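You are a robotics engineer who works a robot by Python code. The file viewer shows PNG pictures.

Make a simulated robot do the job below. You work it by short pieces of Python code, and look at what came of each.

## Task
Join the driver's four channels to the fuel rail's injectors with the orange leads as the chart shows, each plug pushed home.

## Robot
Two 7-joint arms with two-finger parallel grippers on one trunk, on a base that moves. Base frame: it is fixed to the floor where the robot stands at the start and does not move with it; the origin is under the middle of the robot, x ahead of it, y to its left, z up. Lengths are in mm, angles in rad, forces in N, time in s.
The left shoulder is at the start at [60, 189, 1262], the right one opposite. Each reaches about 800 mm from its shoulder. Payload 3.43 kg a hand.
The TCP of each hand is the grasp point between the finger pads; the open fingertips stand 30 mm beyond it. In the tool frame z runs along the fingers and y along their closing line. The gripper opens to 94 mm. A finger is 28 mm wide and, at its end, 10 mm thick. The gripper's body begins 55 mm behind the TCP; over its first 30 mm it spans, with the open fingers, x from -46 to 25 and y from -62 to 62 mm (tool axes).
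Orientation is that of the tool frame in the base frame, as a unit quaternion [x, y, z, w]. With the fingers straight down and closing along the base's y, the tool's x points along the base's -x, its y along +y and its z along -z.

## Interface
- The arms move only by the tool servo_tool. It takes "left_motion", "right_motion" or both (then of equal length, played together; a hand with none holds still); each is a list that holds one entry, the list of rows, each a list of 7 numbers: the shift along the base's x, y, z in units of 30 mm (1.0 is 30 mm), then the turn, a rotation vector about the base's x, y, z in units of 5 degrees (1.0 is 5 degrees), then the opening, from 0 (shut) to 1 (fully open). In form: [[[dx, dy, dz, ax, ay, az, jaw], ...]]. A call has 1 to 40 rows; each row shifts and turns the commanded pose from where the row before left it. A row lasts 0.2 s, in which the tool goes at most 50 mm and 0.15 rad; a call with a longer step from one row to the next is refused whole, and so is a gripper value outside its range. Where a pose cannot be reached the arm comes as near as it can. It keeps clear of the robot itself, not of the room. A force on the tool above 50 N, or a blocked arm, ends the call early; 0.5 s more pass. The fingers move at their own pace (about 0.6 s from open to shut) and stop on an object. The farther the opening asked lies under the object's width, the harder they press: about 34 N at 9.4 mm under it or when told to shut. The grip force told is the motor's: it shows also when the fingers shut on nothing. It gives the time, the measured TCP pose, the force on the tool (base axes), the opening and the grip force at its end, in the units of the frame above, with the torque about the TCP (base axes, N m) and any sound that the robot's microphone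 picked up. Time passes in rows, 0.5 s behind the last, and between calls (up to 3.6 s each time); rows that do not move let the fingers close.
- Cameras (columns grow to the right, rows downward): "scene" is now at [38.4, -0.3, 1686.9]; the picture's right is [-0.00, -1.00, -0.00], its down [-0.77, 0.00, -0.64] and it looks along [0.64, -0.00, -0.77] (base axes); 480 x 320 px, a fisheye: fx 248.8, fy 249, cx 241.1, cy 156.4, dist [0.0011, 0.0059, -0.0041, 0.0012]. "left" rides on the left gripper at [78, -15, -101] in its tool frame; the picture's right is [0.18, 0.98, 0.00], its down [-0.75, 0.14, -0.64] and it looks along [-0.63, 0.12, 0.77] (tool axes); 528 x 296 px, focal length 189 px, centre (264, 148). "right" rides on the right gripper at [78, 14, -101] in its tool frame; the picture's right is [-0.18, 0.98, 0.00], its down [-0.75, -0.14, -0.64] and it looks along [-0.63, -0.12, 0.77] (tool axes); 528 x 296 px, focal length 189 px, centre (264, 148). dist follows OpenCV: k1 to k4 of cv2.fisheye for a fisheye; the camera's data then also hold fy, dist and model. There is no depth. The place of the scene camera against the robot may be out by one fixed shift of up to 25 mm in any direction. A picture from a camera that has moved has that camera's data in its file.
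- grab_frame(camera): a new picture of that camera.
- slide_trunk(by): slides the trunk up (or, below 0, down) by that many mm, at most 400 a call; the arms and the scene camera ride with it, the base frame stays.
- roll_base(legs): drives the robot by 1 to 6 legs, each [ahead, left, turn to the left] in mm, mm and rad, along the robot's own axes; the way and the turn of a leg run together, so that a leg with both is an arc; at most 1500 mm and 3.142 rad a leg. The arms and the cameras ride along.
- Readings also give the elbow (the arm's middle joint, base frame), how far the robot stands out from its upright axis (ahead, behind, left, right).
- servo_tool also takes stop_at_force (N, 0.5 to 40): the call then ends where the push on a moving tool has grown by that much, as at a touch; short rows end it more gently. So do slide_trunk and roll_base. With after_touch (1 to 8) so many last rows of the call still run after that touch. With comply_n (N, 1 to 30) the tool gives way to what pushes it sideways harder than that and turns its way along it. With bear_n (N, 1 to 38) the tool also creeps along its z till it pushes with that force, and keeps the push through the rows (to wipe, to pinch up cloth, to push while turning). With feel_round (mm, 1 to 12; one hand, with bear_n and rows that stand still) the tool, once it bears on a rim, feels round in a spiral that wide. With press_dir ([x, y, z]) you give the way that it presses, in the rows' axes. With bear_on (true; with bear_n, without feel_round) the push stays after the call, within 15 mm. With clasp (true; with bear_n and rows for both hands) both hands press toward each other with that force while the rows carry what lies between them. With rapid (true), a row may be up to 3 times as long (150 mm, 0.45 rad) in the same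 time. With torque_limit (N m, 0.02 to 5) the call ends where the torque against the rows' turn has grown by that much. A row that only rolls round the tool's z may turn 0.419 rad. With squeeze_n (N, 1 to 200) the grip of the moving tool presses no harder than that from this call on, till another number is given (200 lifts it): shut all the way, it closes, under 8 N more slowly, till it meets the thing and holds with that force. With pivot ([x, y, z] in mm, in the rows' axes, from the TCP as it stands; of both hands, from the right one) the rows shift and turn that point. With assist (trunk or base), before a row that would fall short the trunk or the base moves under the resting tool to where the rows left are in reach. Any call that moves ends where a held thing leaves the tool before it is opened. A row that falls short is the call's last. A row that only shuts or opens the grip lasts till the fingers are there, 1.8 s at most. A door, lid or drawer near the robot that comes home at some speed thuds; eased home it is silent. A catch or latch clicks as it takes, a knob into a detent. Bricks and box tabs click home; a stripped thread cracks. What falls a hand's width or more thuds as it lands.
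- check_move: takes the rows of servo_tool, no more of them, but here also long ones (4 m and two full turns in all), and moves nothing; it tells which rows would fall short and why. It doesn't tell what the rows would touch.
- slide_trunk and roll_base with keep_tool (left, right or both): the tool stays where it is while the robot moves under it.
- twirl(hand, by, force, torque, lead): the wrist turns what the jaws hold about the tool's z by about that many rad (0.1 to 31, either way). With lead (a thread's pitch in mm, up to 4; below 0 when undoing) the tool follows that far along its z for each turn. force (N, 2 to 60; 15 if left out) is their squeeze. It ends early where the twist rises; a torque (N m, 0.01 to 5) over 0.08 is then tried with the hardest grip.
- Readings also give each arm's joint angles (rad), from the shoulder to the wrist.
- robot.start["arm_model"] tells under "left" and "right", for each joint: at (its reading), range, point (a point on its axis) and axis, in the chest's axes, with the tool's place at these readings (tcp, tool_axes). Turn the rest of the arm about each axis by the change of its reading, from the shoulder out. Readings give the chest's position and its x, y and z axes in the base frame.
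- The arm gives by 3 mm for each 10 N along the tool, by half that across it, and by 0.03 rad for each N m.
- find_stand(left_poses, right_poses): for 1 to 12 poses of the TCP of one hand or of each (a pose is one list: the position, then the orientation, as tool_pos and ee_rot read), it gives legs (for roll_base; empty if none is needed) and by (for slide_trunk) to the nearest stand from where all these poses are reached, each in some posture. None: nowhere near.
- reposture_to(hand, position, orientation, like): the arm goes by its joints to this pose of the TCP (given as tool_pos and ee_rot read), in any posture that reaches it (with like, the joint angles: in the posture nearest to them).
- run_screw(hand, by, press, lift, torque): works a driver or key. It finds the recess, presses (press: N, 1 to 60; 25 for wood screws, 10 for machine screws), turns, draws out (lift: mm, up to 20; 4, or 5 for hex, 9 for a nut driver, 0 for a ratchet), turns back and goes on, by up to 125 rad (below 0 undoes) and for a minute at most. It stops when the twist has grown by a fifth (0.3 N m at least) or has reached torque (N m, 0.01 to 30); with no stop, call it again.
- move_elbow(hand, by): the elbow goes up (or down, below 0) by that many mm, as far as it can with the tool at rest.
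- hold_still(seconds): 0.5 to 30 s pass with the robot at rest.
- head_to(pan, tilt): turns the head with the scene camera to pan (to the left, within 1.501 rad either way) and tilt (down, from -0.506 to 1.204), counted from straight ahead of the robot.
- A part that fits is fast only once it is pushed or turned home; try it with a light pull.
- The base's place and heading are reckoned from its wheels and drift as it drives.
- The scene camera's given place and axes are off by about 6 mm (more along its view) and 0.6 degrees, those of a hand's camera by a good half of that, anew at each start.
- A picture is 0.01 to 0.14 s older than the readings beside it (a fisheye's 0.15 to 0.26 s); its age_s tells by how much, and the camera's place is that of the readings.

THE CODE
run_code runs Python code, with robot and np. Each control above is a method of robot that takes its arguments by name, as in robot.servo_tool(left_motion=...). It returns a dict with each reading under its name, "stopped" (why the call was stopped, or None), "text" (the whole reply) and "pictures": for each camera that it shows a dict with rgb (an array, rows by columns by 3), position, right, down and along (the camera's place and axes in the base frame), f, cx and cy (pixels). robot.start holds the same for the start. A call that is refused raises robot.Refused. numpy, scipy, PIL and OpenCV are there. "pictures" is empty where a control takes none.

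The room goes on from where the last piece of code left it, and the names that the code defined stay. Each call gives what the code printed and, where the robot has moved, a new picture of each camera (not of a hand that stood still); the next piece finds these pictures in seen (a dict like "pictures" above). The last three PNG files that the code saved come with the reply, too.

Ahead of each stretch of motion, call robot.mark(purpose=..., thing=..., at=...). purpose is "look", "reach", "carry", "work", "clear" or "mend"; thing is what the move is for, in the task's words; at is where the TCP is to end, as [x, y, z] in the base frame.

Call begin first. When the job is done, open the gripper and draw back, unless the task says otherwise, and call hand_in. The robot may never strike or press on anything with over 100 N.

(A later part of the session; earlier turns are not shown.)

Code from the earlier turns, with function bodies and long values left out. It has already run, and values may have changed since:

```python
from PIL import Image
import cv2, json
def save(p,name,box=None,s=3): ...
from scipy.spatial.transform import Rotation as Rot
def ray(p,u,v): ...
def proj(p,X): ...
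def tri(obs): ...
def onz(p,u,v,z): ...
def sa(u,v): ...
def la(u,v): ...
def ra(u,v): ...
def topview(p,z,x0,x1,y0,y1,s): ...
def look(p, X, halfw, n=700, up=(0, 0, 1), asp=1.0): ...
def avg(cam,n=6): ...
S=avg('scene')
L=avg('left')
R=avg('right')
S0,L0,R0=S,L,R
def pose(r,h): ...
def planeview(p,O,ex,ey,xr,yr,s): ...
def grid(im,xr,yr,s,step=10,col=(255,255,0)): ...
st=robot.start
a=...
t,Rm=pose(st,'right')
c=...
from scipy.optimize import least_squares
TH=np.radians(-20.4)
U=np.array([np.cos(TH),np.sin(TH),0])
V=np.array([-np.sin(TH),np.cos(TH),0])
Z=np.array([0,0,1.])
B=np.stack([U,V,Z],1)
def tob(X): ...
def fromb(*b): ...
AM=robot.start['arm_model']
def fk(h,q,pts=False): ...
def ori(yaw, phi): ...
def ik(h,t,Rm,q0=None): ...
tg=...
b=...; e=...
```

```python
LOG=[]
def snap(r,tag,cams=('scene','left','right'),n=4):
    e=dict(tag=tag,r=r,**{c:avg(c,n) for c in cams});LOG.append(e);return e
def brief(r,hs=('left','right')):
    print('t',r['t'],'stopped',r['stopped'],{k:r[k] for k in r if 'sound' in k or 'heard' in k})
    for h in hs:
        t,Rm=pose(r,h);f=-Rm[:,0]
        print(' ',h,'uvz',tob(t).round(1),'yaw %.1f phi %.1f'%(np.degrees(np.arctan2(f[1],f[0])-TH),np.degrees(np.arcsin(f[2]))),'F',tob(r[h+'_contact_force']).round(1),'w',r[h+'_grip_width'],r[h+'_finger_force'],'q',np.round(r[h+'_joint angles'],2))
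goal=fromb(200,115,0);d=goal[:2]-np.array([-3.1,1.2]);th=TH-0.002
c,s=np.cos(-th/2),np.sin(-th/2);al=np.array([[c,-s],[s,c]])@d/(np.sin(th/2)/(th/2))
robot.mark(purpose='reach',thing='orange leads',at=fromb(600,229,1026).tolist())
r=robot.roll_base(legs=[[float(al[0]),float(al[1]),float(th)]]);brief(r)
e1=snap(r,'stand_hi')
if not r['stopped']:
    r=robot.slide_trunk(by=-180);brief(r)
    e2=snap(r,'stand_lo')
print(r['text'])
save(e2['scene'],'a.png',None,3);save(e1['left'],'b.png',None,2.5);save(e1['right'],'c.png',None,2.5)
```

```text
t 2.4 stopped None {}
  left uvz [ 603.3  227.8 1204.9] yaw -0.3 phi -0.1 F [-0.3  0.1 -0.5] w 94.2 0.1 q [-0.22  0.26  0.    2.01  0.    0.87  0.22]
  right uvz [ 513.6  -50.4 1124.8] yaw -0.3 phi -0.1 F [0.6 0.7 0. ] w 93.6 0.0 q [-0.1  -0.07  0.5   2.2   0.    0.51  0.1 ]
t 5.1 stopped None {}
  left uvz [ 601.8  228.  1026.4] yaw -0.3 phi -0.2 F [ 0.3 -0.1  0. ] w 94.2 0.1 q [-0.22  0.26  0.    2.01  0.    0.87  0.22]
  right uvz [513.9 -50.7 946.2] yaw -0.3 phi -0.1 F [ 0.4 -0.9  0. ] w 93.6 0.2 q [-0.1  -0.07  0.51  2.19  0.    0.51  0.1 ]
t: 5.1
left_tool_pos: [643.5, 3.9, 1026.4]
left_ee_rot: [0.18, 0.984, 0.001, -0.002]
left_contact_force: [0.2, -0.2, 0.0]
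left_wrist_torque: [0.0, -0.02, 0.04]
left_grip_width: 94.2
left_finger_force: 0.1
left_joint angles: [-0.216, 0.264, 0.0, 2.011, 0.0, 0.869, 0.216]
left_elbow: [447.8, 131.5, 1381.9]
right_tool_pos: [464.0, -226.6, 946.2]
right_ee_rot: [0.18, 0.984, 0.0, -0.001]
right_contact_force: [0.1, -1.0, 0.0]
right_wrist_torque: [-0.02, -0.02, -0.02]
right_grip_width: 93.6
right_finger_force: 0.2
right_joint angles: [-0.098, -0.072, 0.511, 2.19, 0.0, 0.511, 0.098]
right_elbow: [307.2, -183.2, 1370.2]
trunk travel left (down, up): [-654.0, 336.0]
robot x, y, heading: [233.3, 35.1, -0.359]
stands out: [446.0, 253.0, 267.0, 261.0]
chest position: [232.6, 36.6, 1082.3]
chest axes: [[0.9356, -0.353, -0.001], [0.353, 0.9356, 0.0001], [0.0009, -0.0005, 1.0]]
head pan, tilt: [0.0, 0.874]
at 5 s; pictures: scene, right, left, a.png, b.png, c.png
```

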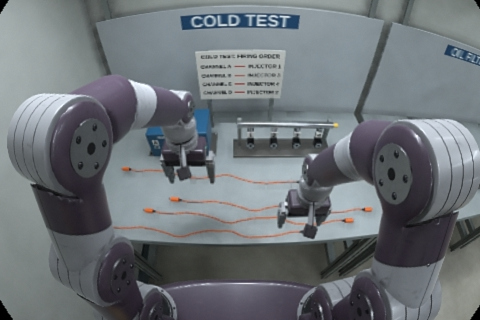

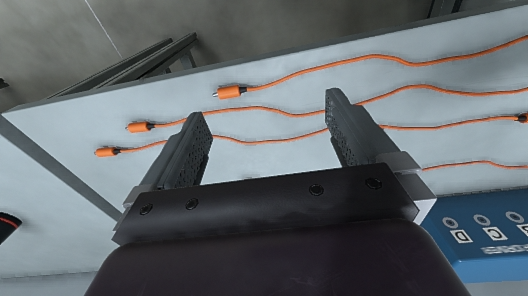

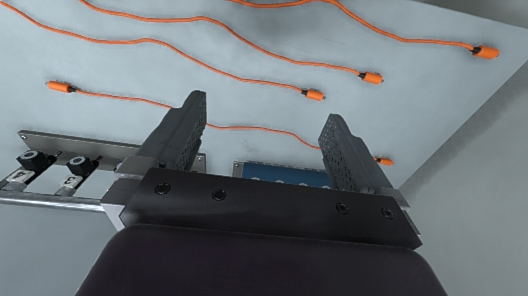

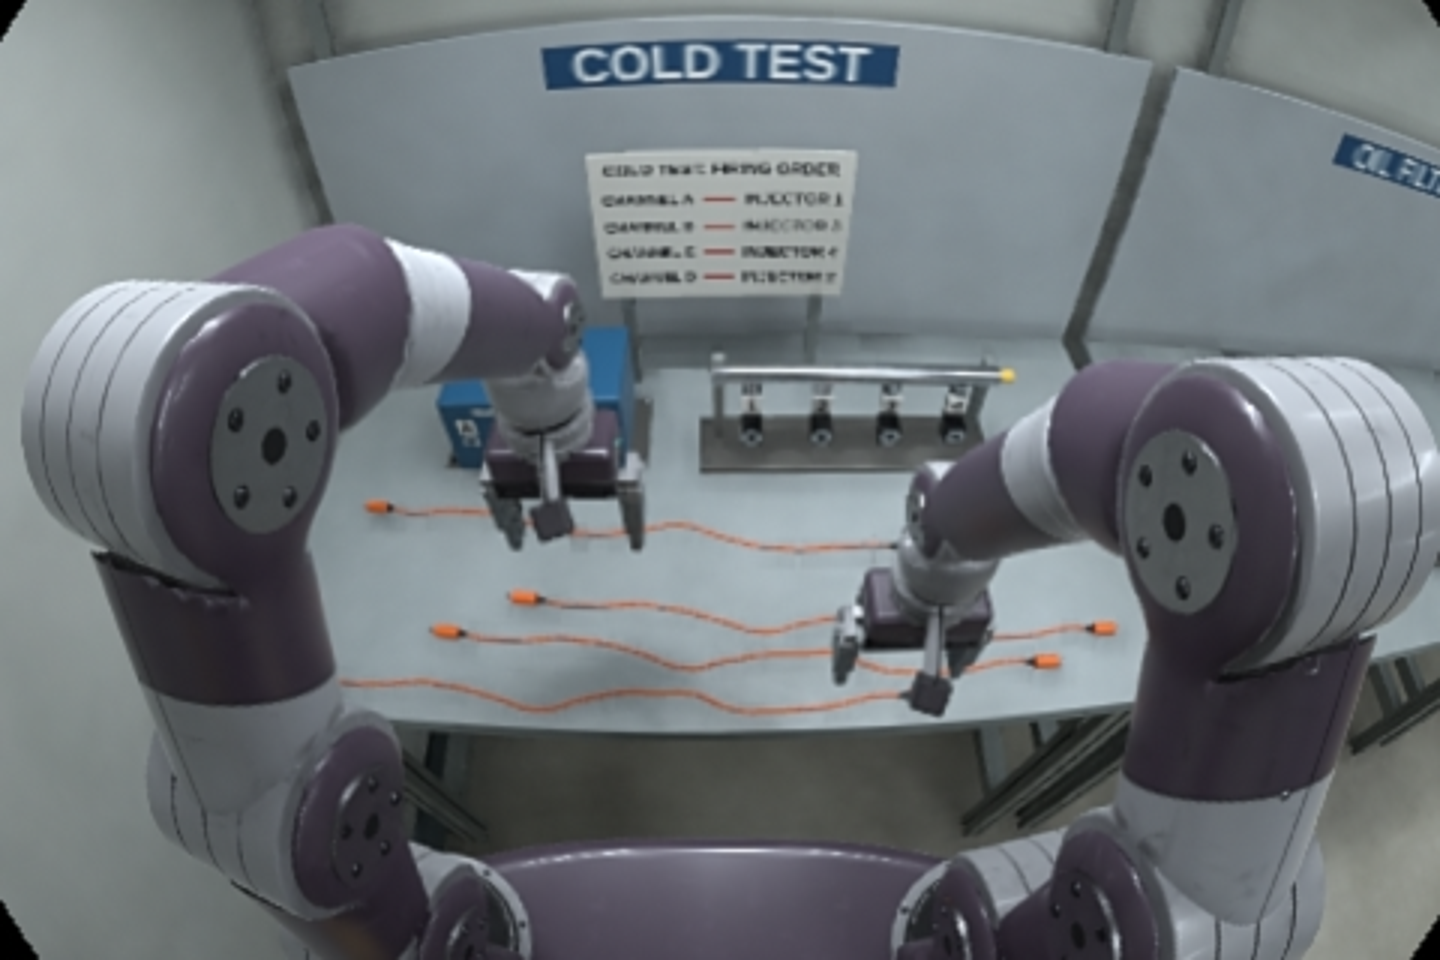

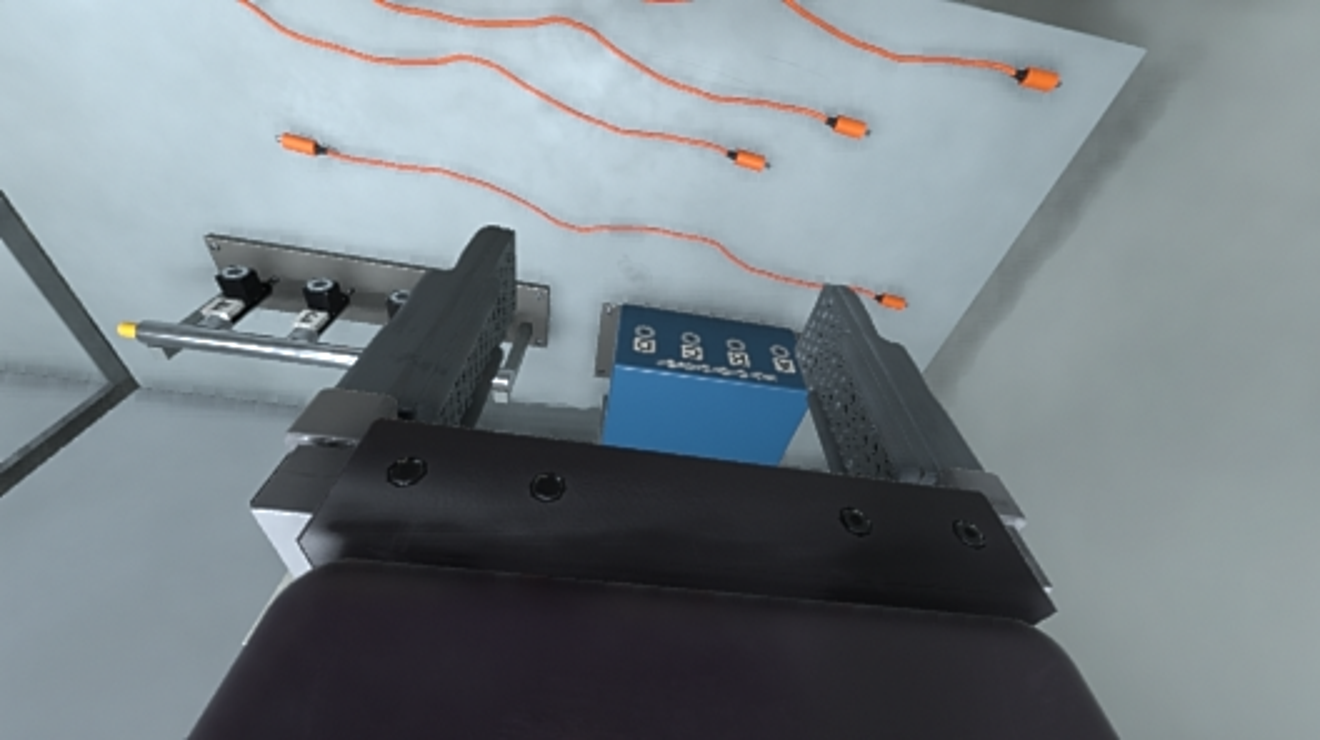

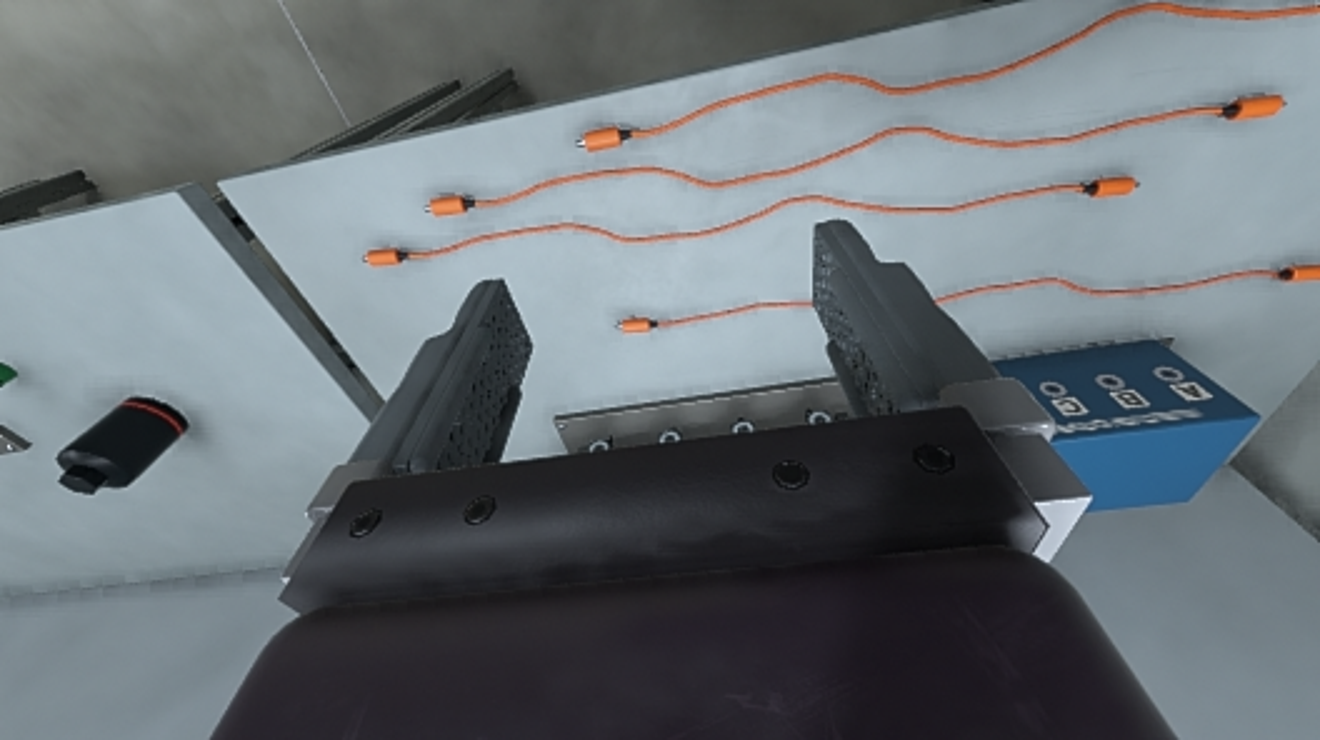

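```python
def hl(u,v): return (e1['left'],u/2.5-.5,v/2.5-.5)
def hr(u,v): return (e1['right'],u/2.5-.5,v/2.5-.5)
def ll(u,v): return (e2['left'],u,v)
def lr(u,v): return (e2['right'],u,v)
G=dict(R1=[hr(603,138),lr(229,92)],R2=[hr(447,206),lr(137,127)],R3=[hr(383,257),lr(104,152)],R4=[hl(299,144),hr(635,325),ll(58,86)],
 L1=[hl(1041,80),ll(486,52)],L2=[hl(851,127),hr(1257,107),ll(372,77)],L3=[hl(751,160),hr(1114,187),ll(315,95)],L4=[hl(893,301),hr(1306,273)],
 A=[hl(780,353),hr(1167,374)],B_=[hl(736,346),hr(1109,382),lr(515,217)],C=[hl(691,339),hr(1052,389),lr(482,220)],D=[hl(645,332),lr(450,223)],
 I2=[hl(399,297),hr(742,428)],I3=[hl(319,286),hr(670,439),ll(77,160)],I4=[hl(234,273),hr(599,446),ll(29,155)])
X0={}
for k,o in G.items():
    X,e=tri(o);X0[k]=X;print(k,tob(X).round(1),e)
ims=[]
for p in (e1['left'],e1['right'],e2['right'],e2['left']):
    ims.append(grid(planeview(p,fromb(850,0,0),-V,-Z,(-470,-190),(-890,-835),.2),(-470,-190),(-890,-835),.2))
Image.fromarray(np.vstack(ims)).save('a.png')
ims=[]
for p in (e1['left'],e1['right'],e2['left'],L0,e2['scene']):
    ims.append(grid(planeview(p,fromb(850,0,0),-V,-Z,(-100,230),(-875,-820),.22),(-100,230),(-875,-820),.22))
Image.fromarray(np.vstack(ims)).save('b.png')
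```

```text
R1 [524.1 -98.6 820.3] [0.8, 0.8]
R2 [ 553.8 -250.8  811.6] [0.5, 0.5]
R3 [ 587.5 -333.5  812.2] [0.4, 0.4]
R4 [ 717.1 -118.8  801.4] [1.8, 2.0, 1.1]
L1 [536.7 559.8 813.2] [0.1, 0.1]
L2 [603.6 412.8 805.2] [1.3, 1.5, 1.2]
L3 [650.6 327.7 805.7] [2.1, 1.5, 2.7]
L4 [776.5 546.2 806.2] [1.0, 1.0]
A [842.6 415.  855.7] [1.8, 1.8]
B_ [840.4 358.5 858.7] [1.2, 1.8, 0.6]
C [839.9 303.8 859. ] [1.1, 2.0, 0.8]
D [840.9 249.1 859.6] [0.2, 0.2]
I2 [840.4 -20.6 858.5] [3.1, 3.1]
I3 [ 845.8 -104.4  854.7] [3.1, 2.1, 1.4]
I4 [ 846.8 -190.4  852.8] [3.2, 3.7, 2.3]
at 5 s; pictures: a.png, b.png
```

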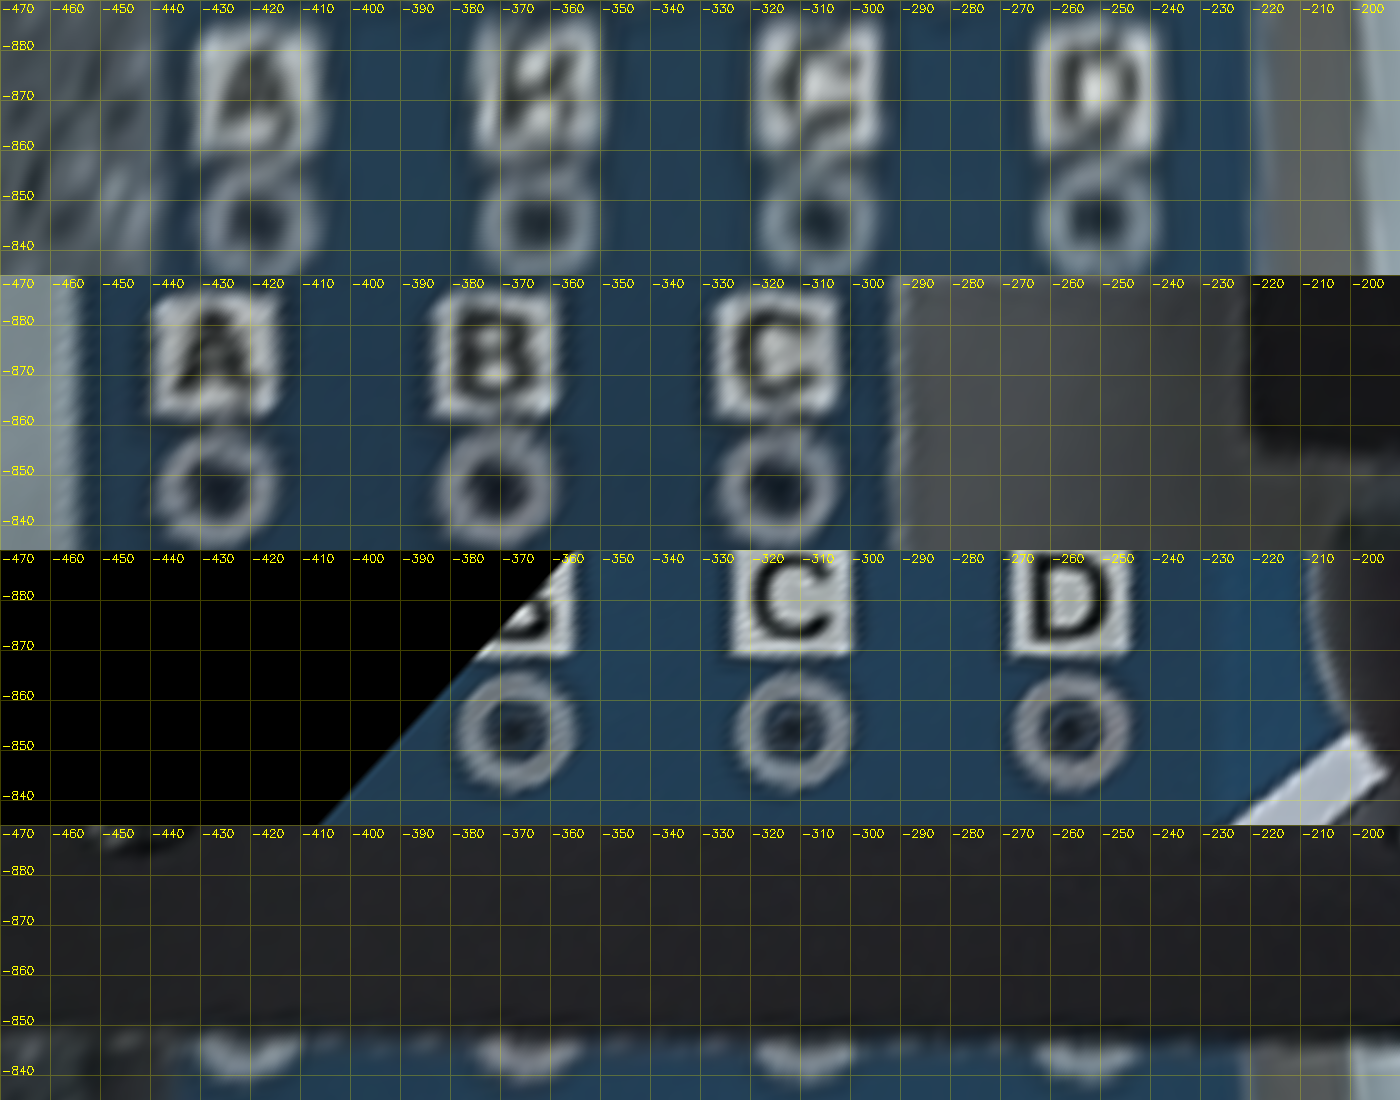

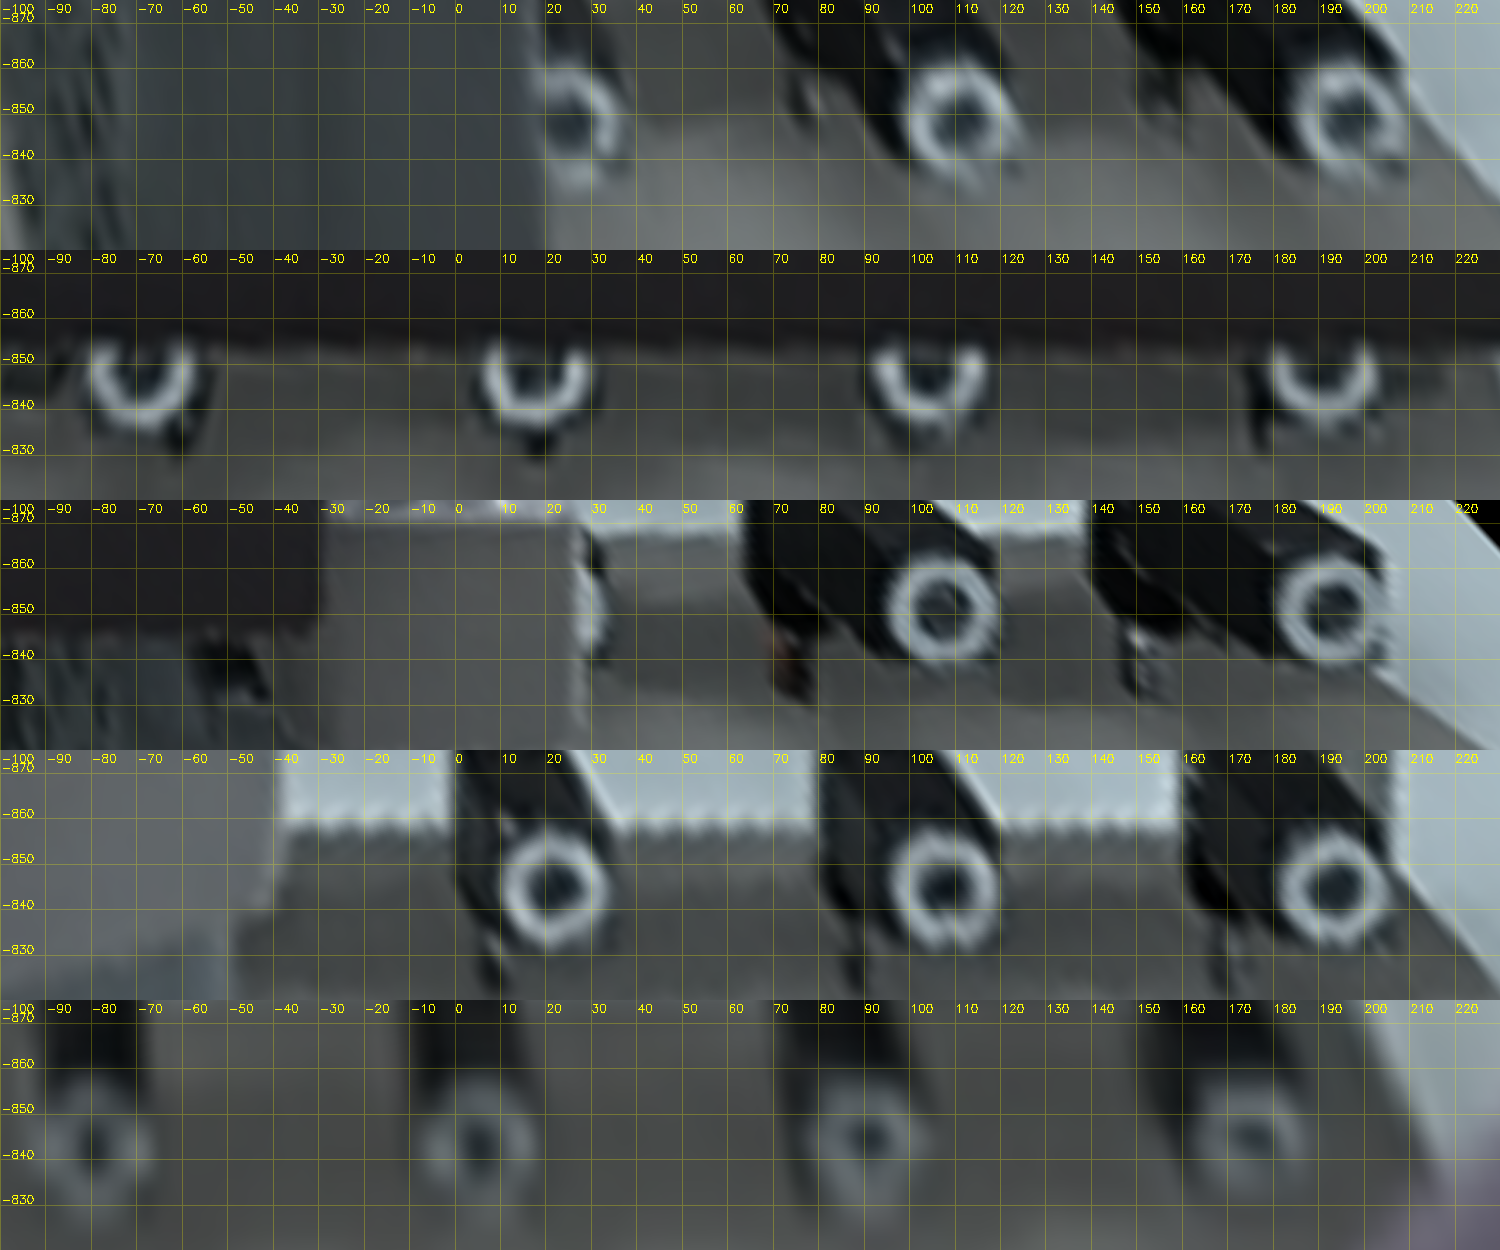

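```python
def zoom(p,box,s=10,gain=1.0,step=5,pts=None):
    x0,y0,x1,y1=box
    xs=np.arange(x0,x1,1/s,dtype=np.float32);ys=np.arange(y0,y1,1/s,dtype=np.float32)
    X,Y=np.meshgrid(xs,ys);im=cv2.remap(np.asarray(p['rgb']).astype(np.uint8),X,Y,cv2.INTER_CUBIC)
    im=(im*gain).clip(0,255).astype(np.uint8)
    if step: im=grid(im,(x0,x1),(y0,y1),1/s,step)
    if pts is not None:
        for u,v in pts: cv2.circle(im,(int(round((u-x0)*s)),int(round((v-y0)*s))),3,(255,0,0),-1)
    return im
ims=[]
for h,p,boxes in (('left',e2['left'],[(180,82,220,132),(308,105,348,155)]),('right',e1['right'],[(182,103,222,153),(312,80,352,130)])):
    r_=(e2 if h=='left' else e1)['r'];t,Rm=pose(r_,h);w=r_[h+'_grip_width']/2
    C=np.array([[x,y,30] for y in (-w,w) for x in (13,-13)]);uv=proj(p,t+C@Rm.T);print(h,uv)
    print('cam in tool',Rm.T@(p['position']-t),Rm.T@p['right'],Rm.T@p['along'])
    ims.append(np.hstack([zoom(p,b,14,1.6,5,uv) for b in boxes]))
Image.fromarray(np.vstack(ims)).save('a.png')
```

```text
left [[203.446  90.458]
 [204.009 120.968]
 [327.156 111.95 ]
 [315.253 138.204]]
cam in tool [  75.949  -14.772 -100.693] [ 0.185  0.983 -0.001] [-0.632  0.119  0.765]
right [[202.098 113.429]
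 [213.61  139.211]
 [322.858  92.865]
 [322.422 122.645]]
cam in tool [  77.87    15.045 -102.352] [-0.182  0.983  0.   ] [-0.631 -0.117  0.767]
at 5 s; pictures: a.png
```

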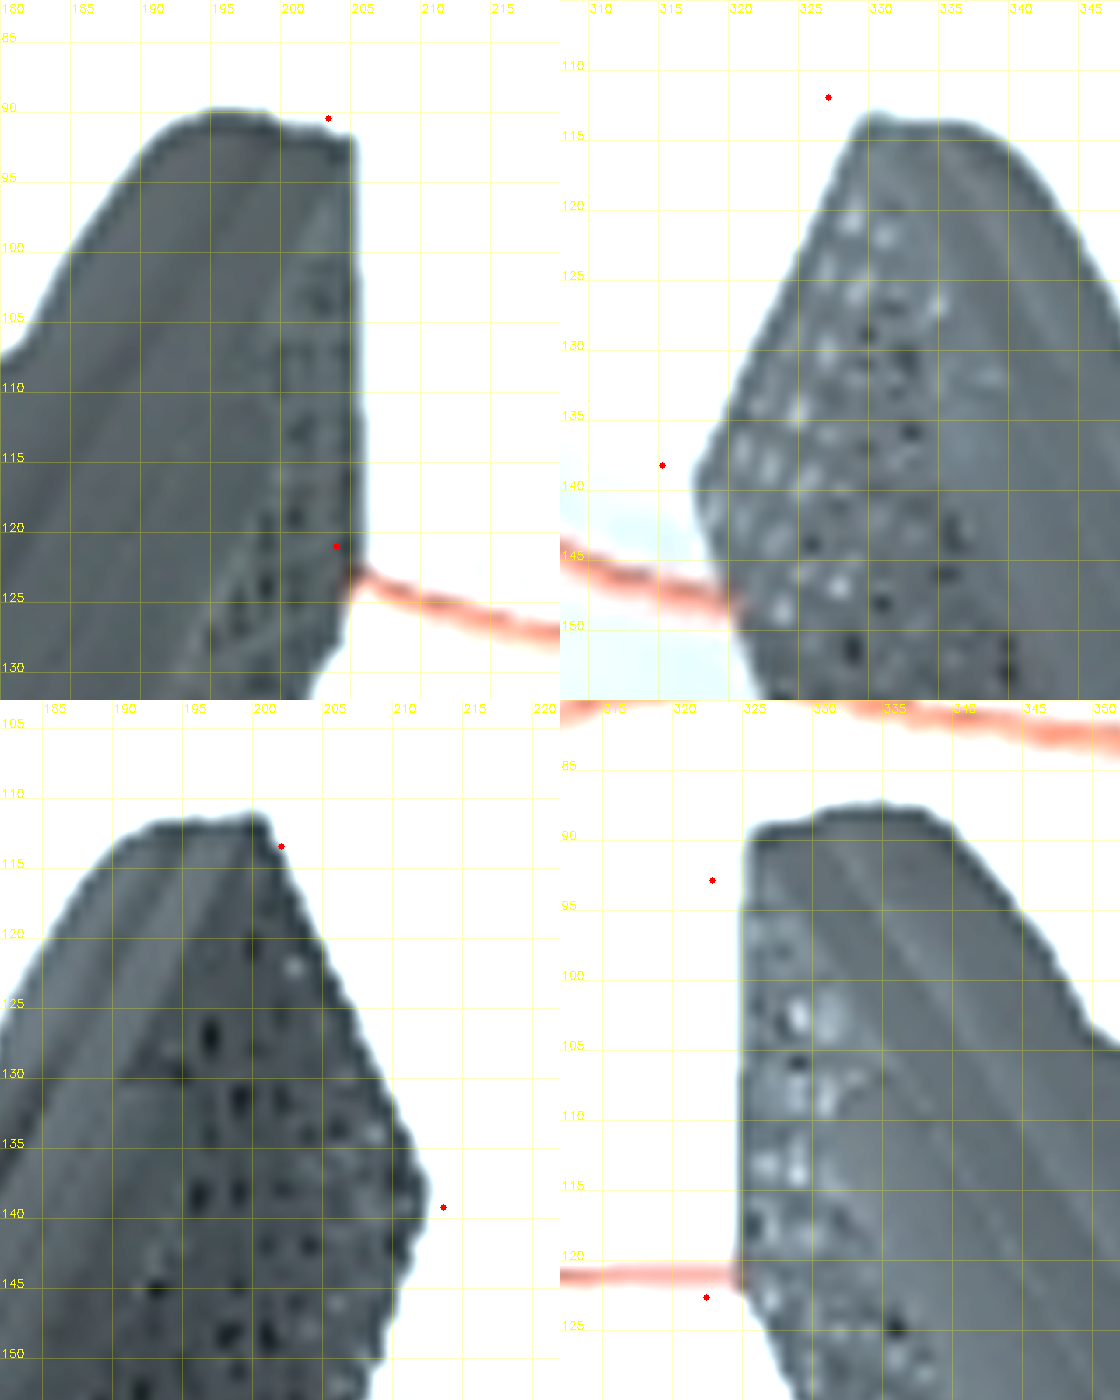

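```python
for nm,r_,e in (('start',robot.start,robot.start['pictures']),('start2',robot.start,dict(left=L0,right=R0)),('hi',e1['r'],e1),('lo',e2['r'],e2),('seen',e2['r'],seen)):
    for h in ('left','right'):
        t,Rm=pose(r_,h);p=e[h];print(nm,h,Rm.T@(p['position']-t),Rm.T@p['right'],Rm.T@p['along'],tob(p['position']))
g=robot.grab_frame(camera='left');print([k for k in g]);print(g['pictures']['left']['position'],e2['left']['position'])
```

```text
start left [  77.27   -15.154 -100.046] [ 0.187  0.982 -0.002] [-0.63   0.121  0.767] [ 265.751  204.883 1306.2  ]
start right [  78.004   14.2   -100.789] [-0.184  0.983  0.   ] [-0.633 -0.119  0.765] [ 269.186  -59.394 1226.5  ]
start2 left [  77.27   -15.154 -100.046] [ 0.187  0.982 -0.002] [-0.63   0.121  0.767] [ 265.751  204.883 1306.2  ]
start2 right [  78.004   14.2   -100.789] [-0.184  0.983  0.   ] [-0.633 -0.119  0.765] [ 269.186  -59.394 1226.5  ]
hi left [  76.803  -16.308 -103.043] [0.185 0.983 0.002] [-0.632  0.117  0.766] [ 526.644  211.968 1308.1  ]
hi right [  77.87    15.045 -102.352] [-0.182  0.983  0.   ] [-0.631 -0.117  0.767] [ 436.014  -34.907 1227.3  ]
lo left [  75.949  -14.772 -100.693] [ 0.185  0.983 -0.001] [-0.632  0.119  0.765] [ 526.18   213.502 1127.4  ]
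lo right [  77.535   13.888 -100.253] [-0.183  0.983  0.   ] [-0.632 -0.118  0.766] [ 436.63   -36.278 1046.6  ]
seen left [  75.949  -14.772 -100.693] [ 0.185  0.983 -0.001] [-0.632  0.119  0.765] [ 526.18   213.502 1127.4  ]
seen right [  77.535   13.888 -100.253] [-0.183  0.983  0.   ] [-0.632 -0.118  0.766] [ 436.63   -36.278 1046.6  ]
['stopped', 'text', 'taken', 'pictures']
[ 567.6   16.7 1127.4] [ 567.6   16.7 1127.4]
at 5 s; pictures: none, as the robot has not moved
```

```python
from scipy.optimize import minimize
from scipy import ndimage as ndi
from scipy.special import erf
def rays(p,uv):
    uv=np.asarray(uv,float)
    return p['along']+((uv[...,0]-p['cx'])/p['f'])[...,None]*p['right']+((uv[...,1]-p['cy'])/p['f'])[...,None]*p['down']
def onu(p,uv,u):
    d=rays(p,uv)@B;o=tob(p['position']);return o+d*((u-o[0])/d[...,0])[...,None]
_g=np.linspace(-1.5,1.5,7);_O=np.stack(np.meshgrid(_g,_g),-1).reshape(-1,2);_W=np.exp(-(_O**2).sum(1)/2/.65**2);_W/=_W.sum()
def fitring(p,uv,u=843,rmax=13.3):
    img=np.asarray(p['rgb'],float).mean(2);c=onu(p,np.array(uv,float),u)[1:]
    for it in range(2):
        uv=proj(p,fromb(u,*c))[0];u0,v0=np.round(uv).astype(int)
        px=np.stack(np.meshgrid(np.arange(max(0,u0-45),min(528,u0+46)),np.arange(max(0,v0-45),min(296,v0+46))),-1).reshape(-1,2)
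        px=px[np.linalg.norm(onu(p,px,u)[:,1:]-c,axis=1)<rmax]
        Q=onu(p,px[:,None,:]+_O[None],u)[...,1:];y=img[px[:,1],px[:,0]]
        def f(c):
            rr=np.linalg.norm(Q-c,axis=2);ci=(.5-.5*erf((rr-7)/.4))@_W;co=(.5+.5*erf((rr-11.6)/.4))@_W
            A=np.stack([ci,co,np.ones(len(y))],1);k=np.linalg.lstsq(A,y,rcond=None)[0];return A@k-y
        s=least_squares(f,c,diff_step=1e-5,x_scale=1.);c=s.x
    return proj(p,fromb(u,*c))[0],float(1-np.var(s.fun)/np.var(y))
def orange(p):
    a=np.asarray(p['rgb'],float);return np.clip(((a[...,0]-a[...,2])/(a[...,0]+a[...,2]+40)+.03)/.45,0,1)
def fitplug(p,uv,z=806,yaw=None):
    X=onz(p,uv[0],uv[1],z);o=orange(p);ax=V if yaw is None else np.array([np.cos(yaw),np.sin(yaw),0]);sd=np.cross(Z,ax)
    an=np.linspace(0,2*np.pi,24)
    for it in range(4):
        Q=np.array([X+l*ax+11*(np.cos(a)*sd+np.sin(a)*Z) for l in (-18.5,18.5) for a in an])
        m=np.zeros(o.shape,np.uint8);cv2.fillConvexPoly(m,cv2.convexHull(np.round(proj(p,Q)*8).astype(np.int32)),1,shift=3)
        w=o*m;v_,u_=ndi.center_of_mass(w);X=onz(p,u_,v_,z)
    return np.array([u_,v_])
OBS=[] # (picture, cam, name, uv, sigma)
def camof(p):
    for e in LOG:
        for h in ('left','right'):
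            if e.get(h) is p: return h
for k,os_ in G.items():
    for p,u_,v_ in os_:
        if k[0] in 'LR': uv=fitplug(p,(u_,v_));q=1
        else: uv,q=fitring(p,(u_,v_))
        print(k,camof(p),(uv-[u_,v_]).round(1),round(q,2))
        if q>.75: OBS.append((p,camof(p),k.strip('_'),uv,.35))
for k,(vv,zz) in dict(I1=(69.5,847.7),I2=(-17.7,848.0),I3=(-104.3,848.3),I4=(-191,848.7)).items():
    OBS.append((e1['right'],'right',k,proj(e1['right'],fromb(850,vv,zz))[0],.5))
TIPS={'left':[(205.4,91.5),(206.1,121.8),(329.4,112.8),(317.2,139.3)],'right':[(200.9,110.8),(212.9,137.7),(325.2,88.9),(324.6,120.8)]}
def corr(p,c):
    A=np.stack([p['right'],p['down'],p['along']],1);A2=A@Rot.from_rotvec(c[3:6]).as_matrix()
    q=dict(p);q.update(position=p['position']+A@c[:3],right=A2[:,0],down=A2[:,1],along=A2[:,2])
    if len(c)>6: q.update(f=p['f']*(1+c[6]),cx=p['cx']-.5,cy=p['cy']-.5)
    return q
def nomcam(h):
    a=np.array([-.632,.119 if h=='left' else -.118,.766]);r_=np.array([.185 if h=='left' else -.183,.983,0]);a/=np.linalg.norm(a);r_-=a*(r_@a);r_/=np.linalg.norm(r_)
    return dict(position=np.array([77.6,-14.9 if h=='left' else 14.3,-100.8]),right=r_,down=np.cross(a,r_),along=a,f=189.4,cx=264.,cy=148.)
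FREE={}
def BA(verbose=True):
    global CAL,PT,FR,ZP,GEO
    fr=[];[fr.append(o[0]) for o in OBS if not any(o[0] is f for f in fr)]
    fi=[[i for i,f in enumerate(fr) if f is o[0]][0] for o in OBS];fh={i:o[1] for i,o in zip(fi,OBS)}
    pl=sorted({o[2] for o in OBS if o[2][0] in 'LR'})
    p0=[tob(onz(o[0],*o[3],806))[:2] for k in pl for o in [[o for o in OBS if o[2]==k][0]]]
    x0=np.r_[np.zeros(14),806,842,334,857,56,0,845,-62,855,86,0,0,13.3,30,0,np.ravel(p0),np.zeros(6*len(fr))]
    def un(x):
        cal=dict(left=x[:7],right=x[7:14]);pt={}
        for names,g in (('ABCD',x[15:20]),(['I1','I2','I3','I4'],x[20:25])):
            for i,n in enumerate(names): s=(1.5-i)*g[3];pt[n]=np.array([g[0]+s*g[4],g[1]+s,g[2]])
        for i,k in enumerate(pl): pt[k]=np.r_[x[29+2*i:31+2*i],x[14]]
        return cal,pt,x[29+2*len(pl):].reshape(-1,6)
    def f(x):
        cal,pt,nz=un(x);cams=[corr(corr(fr[i],nz[i]),cal[fh[i]]) for i in range(len(fr))]
        res=[(proj(cams[i],B@pt[o[2]])[0]-o[3])/o[4] for i,o in zip(fi,OBS)]
        for h in TIPS:
            w=47+x[28];C=np.array([[x[25]+a,y,x[27]] for y in (-w,w) for a in (x[26],-x[26])])
            res.append(((proj(corr(nomcam(h),cal[h]),C)-TIPS[h])/.5).ravel());res.append(cal[h]/[2,2,3,.005,.005,.005,.008])
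        res.append((x[25:29]-[0,13.3,30,0])/[.5,.7,.6,.5]);res.append((nz/[.6,.6,.6,.002,.002,.002]).ravel());res.append(x[[19,24]]/.03)
        return np.concatenate(res)
    s=least_squares(f,x0,x_scale='jac',loss='soft_l1',f_scale=2.);CAL,PT,nz=un(s.x);FR=[(fr[i],nz[i]) for i in range(len(fr))];ZP=s.x[14];GEO=s.x[15:29]
    sd=np.sqrt(np.diag(np.linalg.inv(s.jac.T@s.jac)))
    if verbose:
        print('rms',np.sqrt(np.mean(s.fun[:2*len(OBS)]**2)),'bad',[(o[1],o[2],s.fun[2*i:2*i+2].round(1)) for i,o in enumerate(OBS) if abs(s.fun[2*i:2*i+2]).max()>2.5])
        print(CAL);print('plug z %.1f +-%.1f'%(ZP,sd[14]));print('drv',s.x[15:20],sd[15:20]);print('rail',s.x[20:25],sd[20:25]);print('tip',s.x[25:29]);print({k:v.round(1).tolist() for k,v in PT.items()})
def cc(p,h):
    for f,n in FR:
        if f is p: return corr(corr(p,n),CAL[h])
    return corr(p,CAL[h])
BA()
def plugtop(p,h,b,w=40,s=.2):
    xr=(-b[1]-w,-b[1]+w);yr=(-b[0]-w*.6,-b[0]+w*.6)
    return grid(planeview(cc(p,h),fromb(0,0,b[2]),-V,-U,xr,yr,s),xr,yr,s)[:int(1.2*w/s)-1,:int(2*w/s)-1]
a=np.hstack([plugtop(e2['left'],'left',PT[k]) for k in ('L1','L2','L3')]+[plugtop(e1['left'],'left',PT['L4'])])
b=np.hstack([plugtop(e2['right'],'right',PT[k]) for k in ('R1','R2','R3')]+[plugtop(e1['right'],'right',PT['R4'])])
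Image.fromarray(np.vstack([a,b])).save('a.png')
save(look(cc(e2['right'],'right'),fromb(PT['R1']),20,500,asp=2),'b.png',s=1)
```

```text
R1 right [0.1 0.4] 1
R1 right [-0.4 -0.3] 1
R2 right [ 0.7 -0.1] 1
R2 right [ 1.8 -0.3] 1
R3 right [0.7 0.2] 1
R3 right [ 2.4 -0.4] 1
R4 left [0.4 0.2] 1
R4 right [0.8 0.1] 1
R4 left [1.3 0.3] 1
L1 left [-1.  -0.3] 1
L1 left [-1.4 -0.2] 1
L2 left [-0.7  0. ] 1
L2 right [-1.3  0.4] 1
L2 left [-0.5  0.6] 1
L3 left [-0.6  0.1] 1
L3 right [-0.9  0.1] 1
L3 left [-1.4 -0.4] 1
L4 left [-0.5  0.3] 1
L4 right [-2.4  0.3] 1
A left [-0.1 -0.5] 0.89
A right [0.6 0.1] 0.86
B_ left [-0.1 -0.4] 0.92
B_ right [ 0.5 -0.1] 0.87
B_ right [-0.8 -0.5] 0.9
C left [-0.  -0.2] 0.88
C right [0.3 0.1] 0.9
C right [-0.7 -0.6] 0.9
D left [-0.1 -0. ] 0.88
D right [-0.3 -0.8] 0.9
I2 left [ 1.2 -0.3] 0.47
I2 right [0.4 0.2] 0.38
I3 left [ 0.3 -0.6] 0.8
I3 right [-0.2 -0.2] 0.4
I3 left [-0.1 -0.1] 0.9
I4 left [ 0.3 -0.4] 0.64
I4 right [-0.1 -0. ] 0.22
I4 left [-0.7 -0.9] 0.74
rms 0.2689575711548299 bad []
{'left': array([-1.797, -0.248,  0.313, -0.002, -0.002, -0.   ,  0.007]), 'right': array([-0.295,  0.851,  1.148, -0.003,  0.001,  0.001,  0.004])}
plug z 804.2 +-2.2
drv [843.714 331.164 859.399  54.266  -0.001] [2.148 1.726 2.492 0.421 0.008]
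rail [846.982 -60.665 856.276  85.063  -0.001] [2.492 1.365 2.566 0.898 0.01 ]
tip [ 0.069 13.237 29.99   0.064]
{'A': [843.6, 412.6, 859.4], 'B': [843.7, 358.3, 859.4], 'C': [843.8, 304.0, 859.4], 'D': [843.8, 249.8, 859.4], 'I1': [846.9, 66.9, 856.3], 'I2': [847.0, -18.1, 856.3], 'I3': [847.0, -103.2, 856.3], 'I4': [847.1, -188.3, 856.3], 'L1': [540.5, 563.2, 804.2], 'L2': [608.6, 411.3, 804.2], 'L3': [655.2, 325.8, 804.2], 'L4': [783.8, 545.1, 804.2], 'R1': [533.0, -102.0, 804.2], 'R2': [560.8, -253.2, 804.2], 'R3': [595.8, -337.4, 804.2], 'R4': [719.7, -115.6, 804.2]}
at 5 s; pictures: a.png, b.png
```

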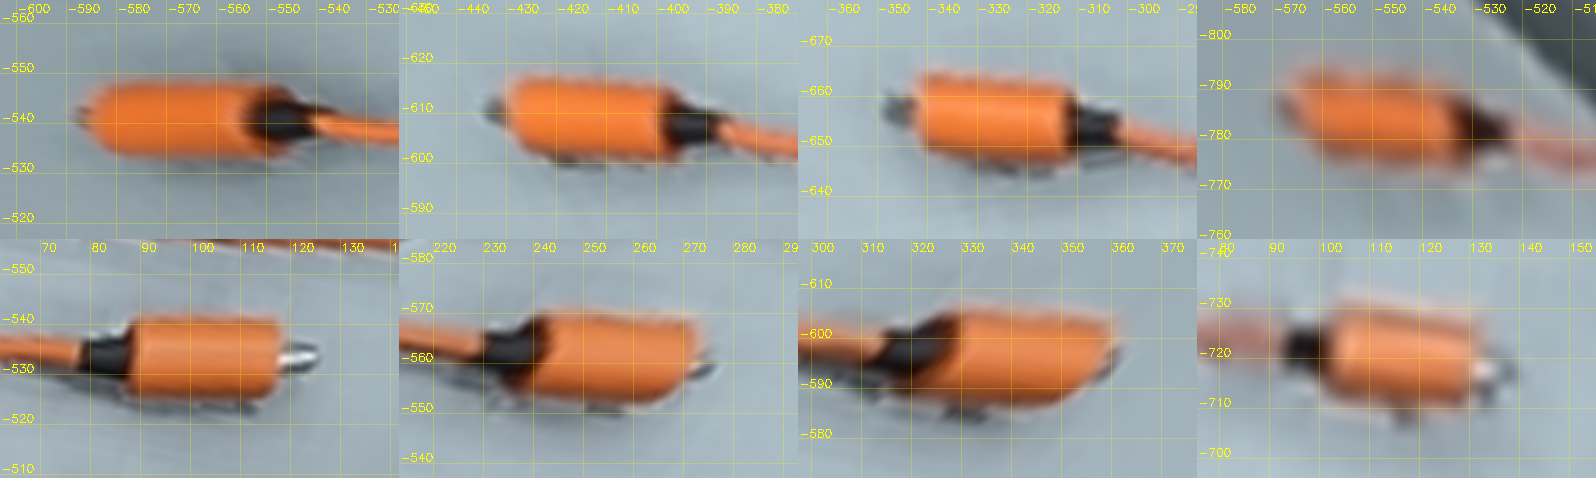

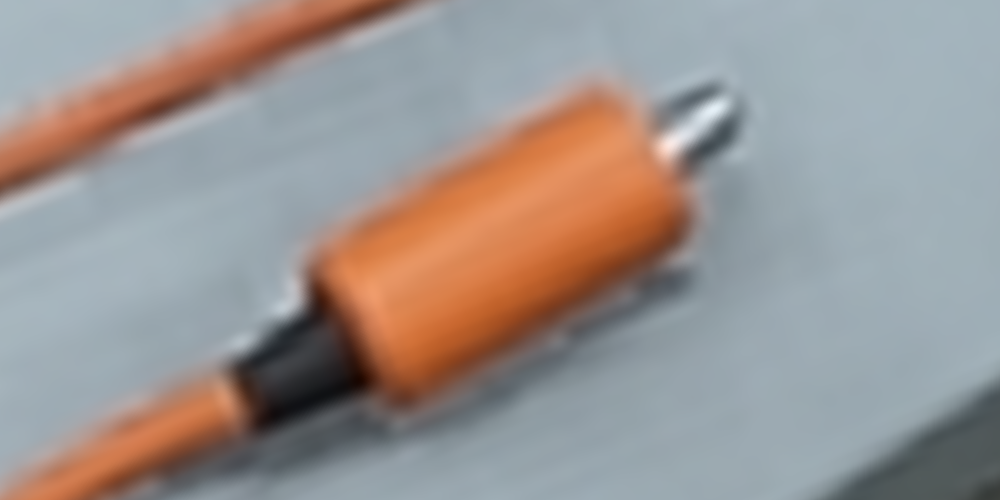

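```python
_an=np.linspace(0,2*np.pi,32,endpoint=False)
def axis(yaw,pit=0): 
    y,p_=np.radians(yaw),np.radians(pit);return B@np.array([np.cos(y)*np.cos(p_),np.sin(y)*np.cos(p_),np.sin(p_)])
def hullpx(p,X,ax,segs):
    sd=np.cross(Z,ax);sd/=np.linalg.norm(sd);up=np.cross(ax,sd)
    Q=np.concatenate([X+l*ax+r_*(np.cos(_an)[:,None]*sd+np.sin(_an)[:,None]*up) for l,r_ in segs])
    return cv2.convexHull(proj(p,Q).astype(np.float32))[:,0].astype(float)
def soft(poly,px,sg):
    e=np.roll(poly,-1,0)-poly;n=np.stack([e[:,1],-e[:,0]],1);n/=np.linalg.norm(n,axis=1,keepdims=True)+1e-12
    n*=np.sign(((poly-poly.mean(0))*n).sum(1))[:,None]
    d=(px@n.T-(poly*n).sum(1)).max(1);return .5-.5*erf(d/sg/1.414)
BODY=[(-15,6.4),(-14.4,7),(14.4,7),(15,6.4)];REL=[(-15,4.6),(-24.5,3.0)];PIN=[(15,2.75),(22,2.75),(23.5,1.5)]
def fitplug2(p,h,b,yaw):
    q=cc(p,h);o=orange(p);x=np.array([b[0],b[1],yaw],float);z=b[2]
    for it in range(3):
        X=fromb(x[0],x[1],z);ax=axis(x[2]);big=hullpx(q,X,ax,[(-16,10.5),(19,10.5)])
        lo=np.floor(big.min(0)).astype(int).clip(0);hi=np.minimum(np.ceil(big.max(0)).astype(int),[527,295])
        px=np.stack(np.meshgrid(np.arange(lo[0],hi[0]+1),np.arange(lo[1],hi[1]+1)),-1).reshape(-1,2)
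        px=px[(soft(big,px,.1)>.5)&(soft(hullpx(q,X,ax,[(-24.5,3.3),(-40,6)]),px,.1)<.5)];y=o[px[:,1],px[:,0]]
        behind=(q['position']-X)@ax<-15
        def f(d):
            xx=x+d;X=fromb(xx[0],xx[1],z);ax=axis(xx[2]);m=soft(hullpx(q,X,ax,BODY),px,.8)
            if behind: m=m*(1-soft(hullpx(q,X,ax,REL),px,.8))
            return m-y
        d=np.zeros(3)
        for k in range(6):
            J=np.stack([(f(d+e)-f(d-e))/.4 for e in np.eye(3)*.2],1);d-=np.linalg.lstsq(J,f(d),rcond=None)[0]
        rms=np.sqrt(np.mean(f(d)**2));x=x+d
    return np.array([x[0],x[1],z]),x[2],proj(q,fromb(x[0],x[1],z))[0],rms
YAW={}
for i,o in enumerate(OBS):
    if o[2][0] in 'LR':
        b,y,uv,rms=fitplug2(o[0],o[1],PT[o[2]],85 if o[2][0]=='L' else -93);print(o[2],o[1],b.round(1),round(y,1),round(rms,2));OBS[i]=(o[0],o[1],o[2],uv,.3);YAW.setdefault(o[2],[]).append(y)
YAW={k:np.mean(v) for k,v in YAW.items()};BA()
from scipy.interpolate import PchipInterpolator
PHI=15.;GF,GW=10.6,26.9
CMD={h:list(pose(e2['r'],h))+[1.0] for h in ('left','right')}
def O(yaw,phi=None): return ori(np.radians(yaw)+TH,PHI if phi is None else phi)
def tcp_for(b,yaw,up=0,back=0): return fromb(b)-(GF+back)*axis(yaw)+(GW+up)*Z
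def rows(h,wps,n,ease=True):
    # wps: list of (s, pos, R, jaw), s in (0,1]
    t0,R0_,j0=CMD[h];s=[0]+[w[0] for w in wps]
    Y=np.array([np.r_[t0,0,0,0,j0]]+[np.r_[w[1],Rot.from_matrix(w[2]@R0_.T).as_rotvec(),w[3]] for w in wps])
    k=np.linspace(0,1,n+1);k=(k*k*(3-2*k)*.85+.15*k) if ease else k;Y=PchipInterpolator(s,Y)(k)
    Rs=Rot.from_rotvec(Y[:,3:6]);dr=(Rs[1:]*Rs[:-1].inv()).as_rotvec()
    return np.c_[np.diff(Y[:,:3],axis=0)/30,np.degrees(dr)/5,Y[1:,6].clip(0,1)].tolist()
def adv(h,rw):
    for w in np.array(rw):
        CMD[h][0]=CMD[h][0]+w[:3]*30;CMD[h][1]=Rot.from_rotvec(np.radians(w[3:6]*5)).as_matrix()@CMD[h][1];CMD[h][2]=w[6]
def go(mv,check=False,show=True,**kw):
    global last
    a={h+'_motion':[rw] for h,rw in mv.items()}
    if check: print(robot.check_move(**a)['text']);return
    r=robot.servo_tool(**a,**kw);last=r
    for h,rw in mv.items():
        adv(h,rw);t,Rm=pose(r,h)
        if show: print(' ',h,'meas-cmd',tob(t-CMD[h][0]).round(1),np.degrees(tob(Rot.from_matrix(Rm@CMD[h][1].T).as_rotvec())).round(2))
        if r['stopped']: CMD[h][0]=t;CMD[h][1]=Rm
    if show: brief(r,list(mv))
    return r
JO=.38
mv={h:rows(h,[(1,tcp_for(PT[k],YAW[k],up=45),O(YAW[k]),JO)],17) for h,k in (('left','L4'),('right','R4'))}
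go(mv,check=True)
print('driver top',tri([(cc(e1['left'],'left'),808/2.5,392/2.5),(cc(e1['right'],'right'),1260/2.5,416/2.5)])[0]@B)
```

```text
R1 right [ 533.  -100.7  804.2] -91.0 0.11
R1 right [ 533.2 -101.1  804.2] -91.2 0.11
R2 right [ 560.8 -251.4  804.2] -94.7 0.1
R2 right [ 561.  -251.5  804.2] -94.5 0.1
R3 right [ 596.1 -335.8  804.2] -96.7 0.11
R3 right [ 596.1 -335.7  804.2] -96.6 0.12
R4 left [ 720.2 -113.6  804.2] -95.0 0.1
R4 right [ 719.7 -114.5  804.2] -96.1 0.14
R4 left [ 719.9 -113.4  804.2] -95.4 0.1
L1 left [540.6 561.8 804.2] 89.0 0.16
L1 left [540.6 562.6 804.2] 89.0 0.15
L2 left [608.7 409.2 804.2] 86.2 0.11
L2 right [608.4 409.7 804.2] 86.7 0.14
L2 left [608.7 409.8 804.2] 86.7 0.12
L3 left [655.3 323.9 804.2] 85.4 0.09
L3 right [655.1 324.2 804.2] 86.1 0.14
L3 left [655.2 324.5 804.2] 85.7 0.1
L4 left [783.7 544.3 804.2] 87.6 0.13
L4 right [783.8 544.  804.2] 86.2 0.15
rms 0.1673044030667625 bad []
{'left': array([-1.699, -0.219,  0.517, -0.002, -0.002, -0.001,  0.004]), 'right': array([-0.204,  0.84 ,  1.047, -0.003,  0.   ,  0.001,  0.003])}
plug z 804.1 +-2.1
drv [843.61  331.079 859.458  54.271  -0.002] [2.09  1.656 2.417 0.411 0.008]
rail [846.001 -60.744 857.502  84.901  -0.002] [2.404 1.342 2.49  0.883 0.01 ]
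tip [ 0.071 13.246 29.988  0.105]
{'A': [843.5, 412.5, 859.5], 'B': [843.6, 358.2, 859.5], 'C': [843.7, 303.9, 859.5], 'D': [843.7, 249.7, 859.5], 'I1': [845.7, 66.6, 857.5], 'I2': [845.9, -18.3, 857.5], 'I3': [846.1, -103.2, 857.5], 'I4': [846.3, -188.1, 857.5], 'L1': [540.3, 562.0, 804.1], 'L2': [608.3, 409.5, 804.1], 'L3': [655.0, 324.0, 804.1], 'L4': [783.6, 544.0, 804.1], 'R1': [533.1, -101.1, 804.1], 'R2': [561.0, -251.7, 804.1], 'R3': [596.2, -336.1, 804.1], 'R4': [720.0, -114.7, 804.1]}
every row is in reach
driver top [838.567 430.663 931.225]
at 5 s; pictures: scene
```

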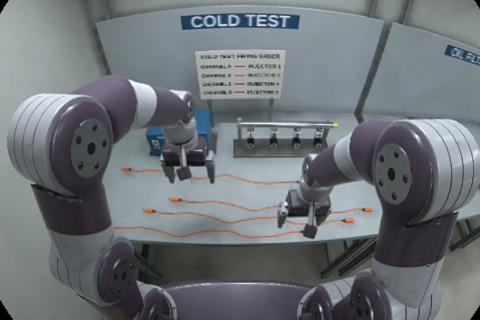

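```python
robot.mark(purpose='reach',thing='both plugs of the rear orange lead',at=tcp_for(PT['L4'],YAW['L4']).tolist())
r=go(mv);e3=snap(r,'hover4')
def overlay(p,h,b,yaw,pit=0,w=45,s=8,gain=1.):
    q=cc(p,h);X=fromb(b);c=np.round(proj(q,X)[0]).astype(int);box=(c[0]-w,c[1]-w,c[0]+w,c[1]+w);im=zoom(p,box,s,gain,0)
    for sg in (BODY,REL,PIN): cv2.polylines(im,[np.round((hullpx(q,X,axis(yaw,pit),sg)-box[:2])*s).astype(np.int32)],True,(0,255,0),1)
    return im
ims=[]
for h,k in (('left','L4'),('right','R4')):
    b,y,uv,rms=fitplug2(e3[h],h,PT[k],YAW[k]);print(k,b.round(1),round(y,1),rms,PT[k]);OBS.append((e3[h],h,k,uv,.4));ims.append(overlay(e3[h],h,b,y))
Image.fromarray(np.hstack(ims)).save('a.png')
```

```text
left meas-cmd [ 0.2 -0.7 -0.7] [0.01 0.04 0.07]
  right meas-cmd [-1.8  0.4 -0.8] [ 0.05  0.14 -0.01]
t 9.8 stopped None {}
  left uvz [783.2 532.7 875.3] yaw 86.9 phi 15.0 F [0.2 0.2 0.3] w 37.0 0.0 q [ 0.34  1.11 -0.03  1.09 -0.31  0.9   1.37]
  right uvz [ 719.2 -103.7  875.2] yaw -95.5 phi 15.0 F [0.8 0.3 0. ] w 36.9 0.0 q [-0.05  0.64  0.46  1.31 -0.36  0.81  1.98]
L4 [779.2 545.3 804.1] 84.8 0.11954801340164004 [783.599 543.995 804.145]
R4 [ 715.9 -118.   804.1] -95.8 0.09314120920890906 [ 719.991 -114.651  804.145]
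at 10 s; pictures: scene, right, left, a.png
```

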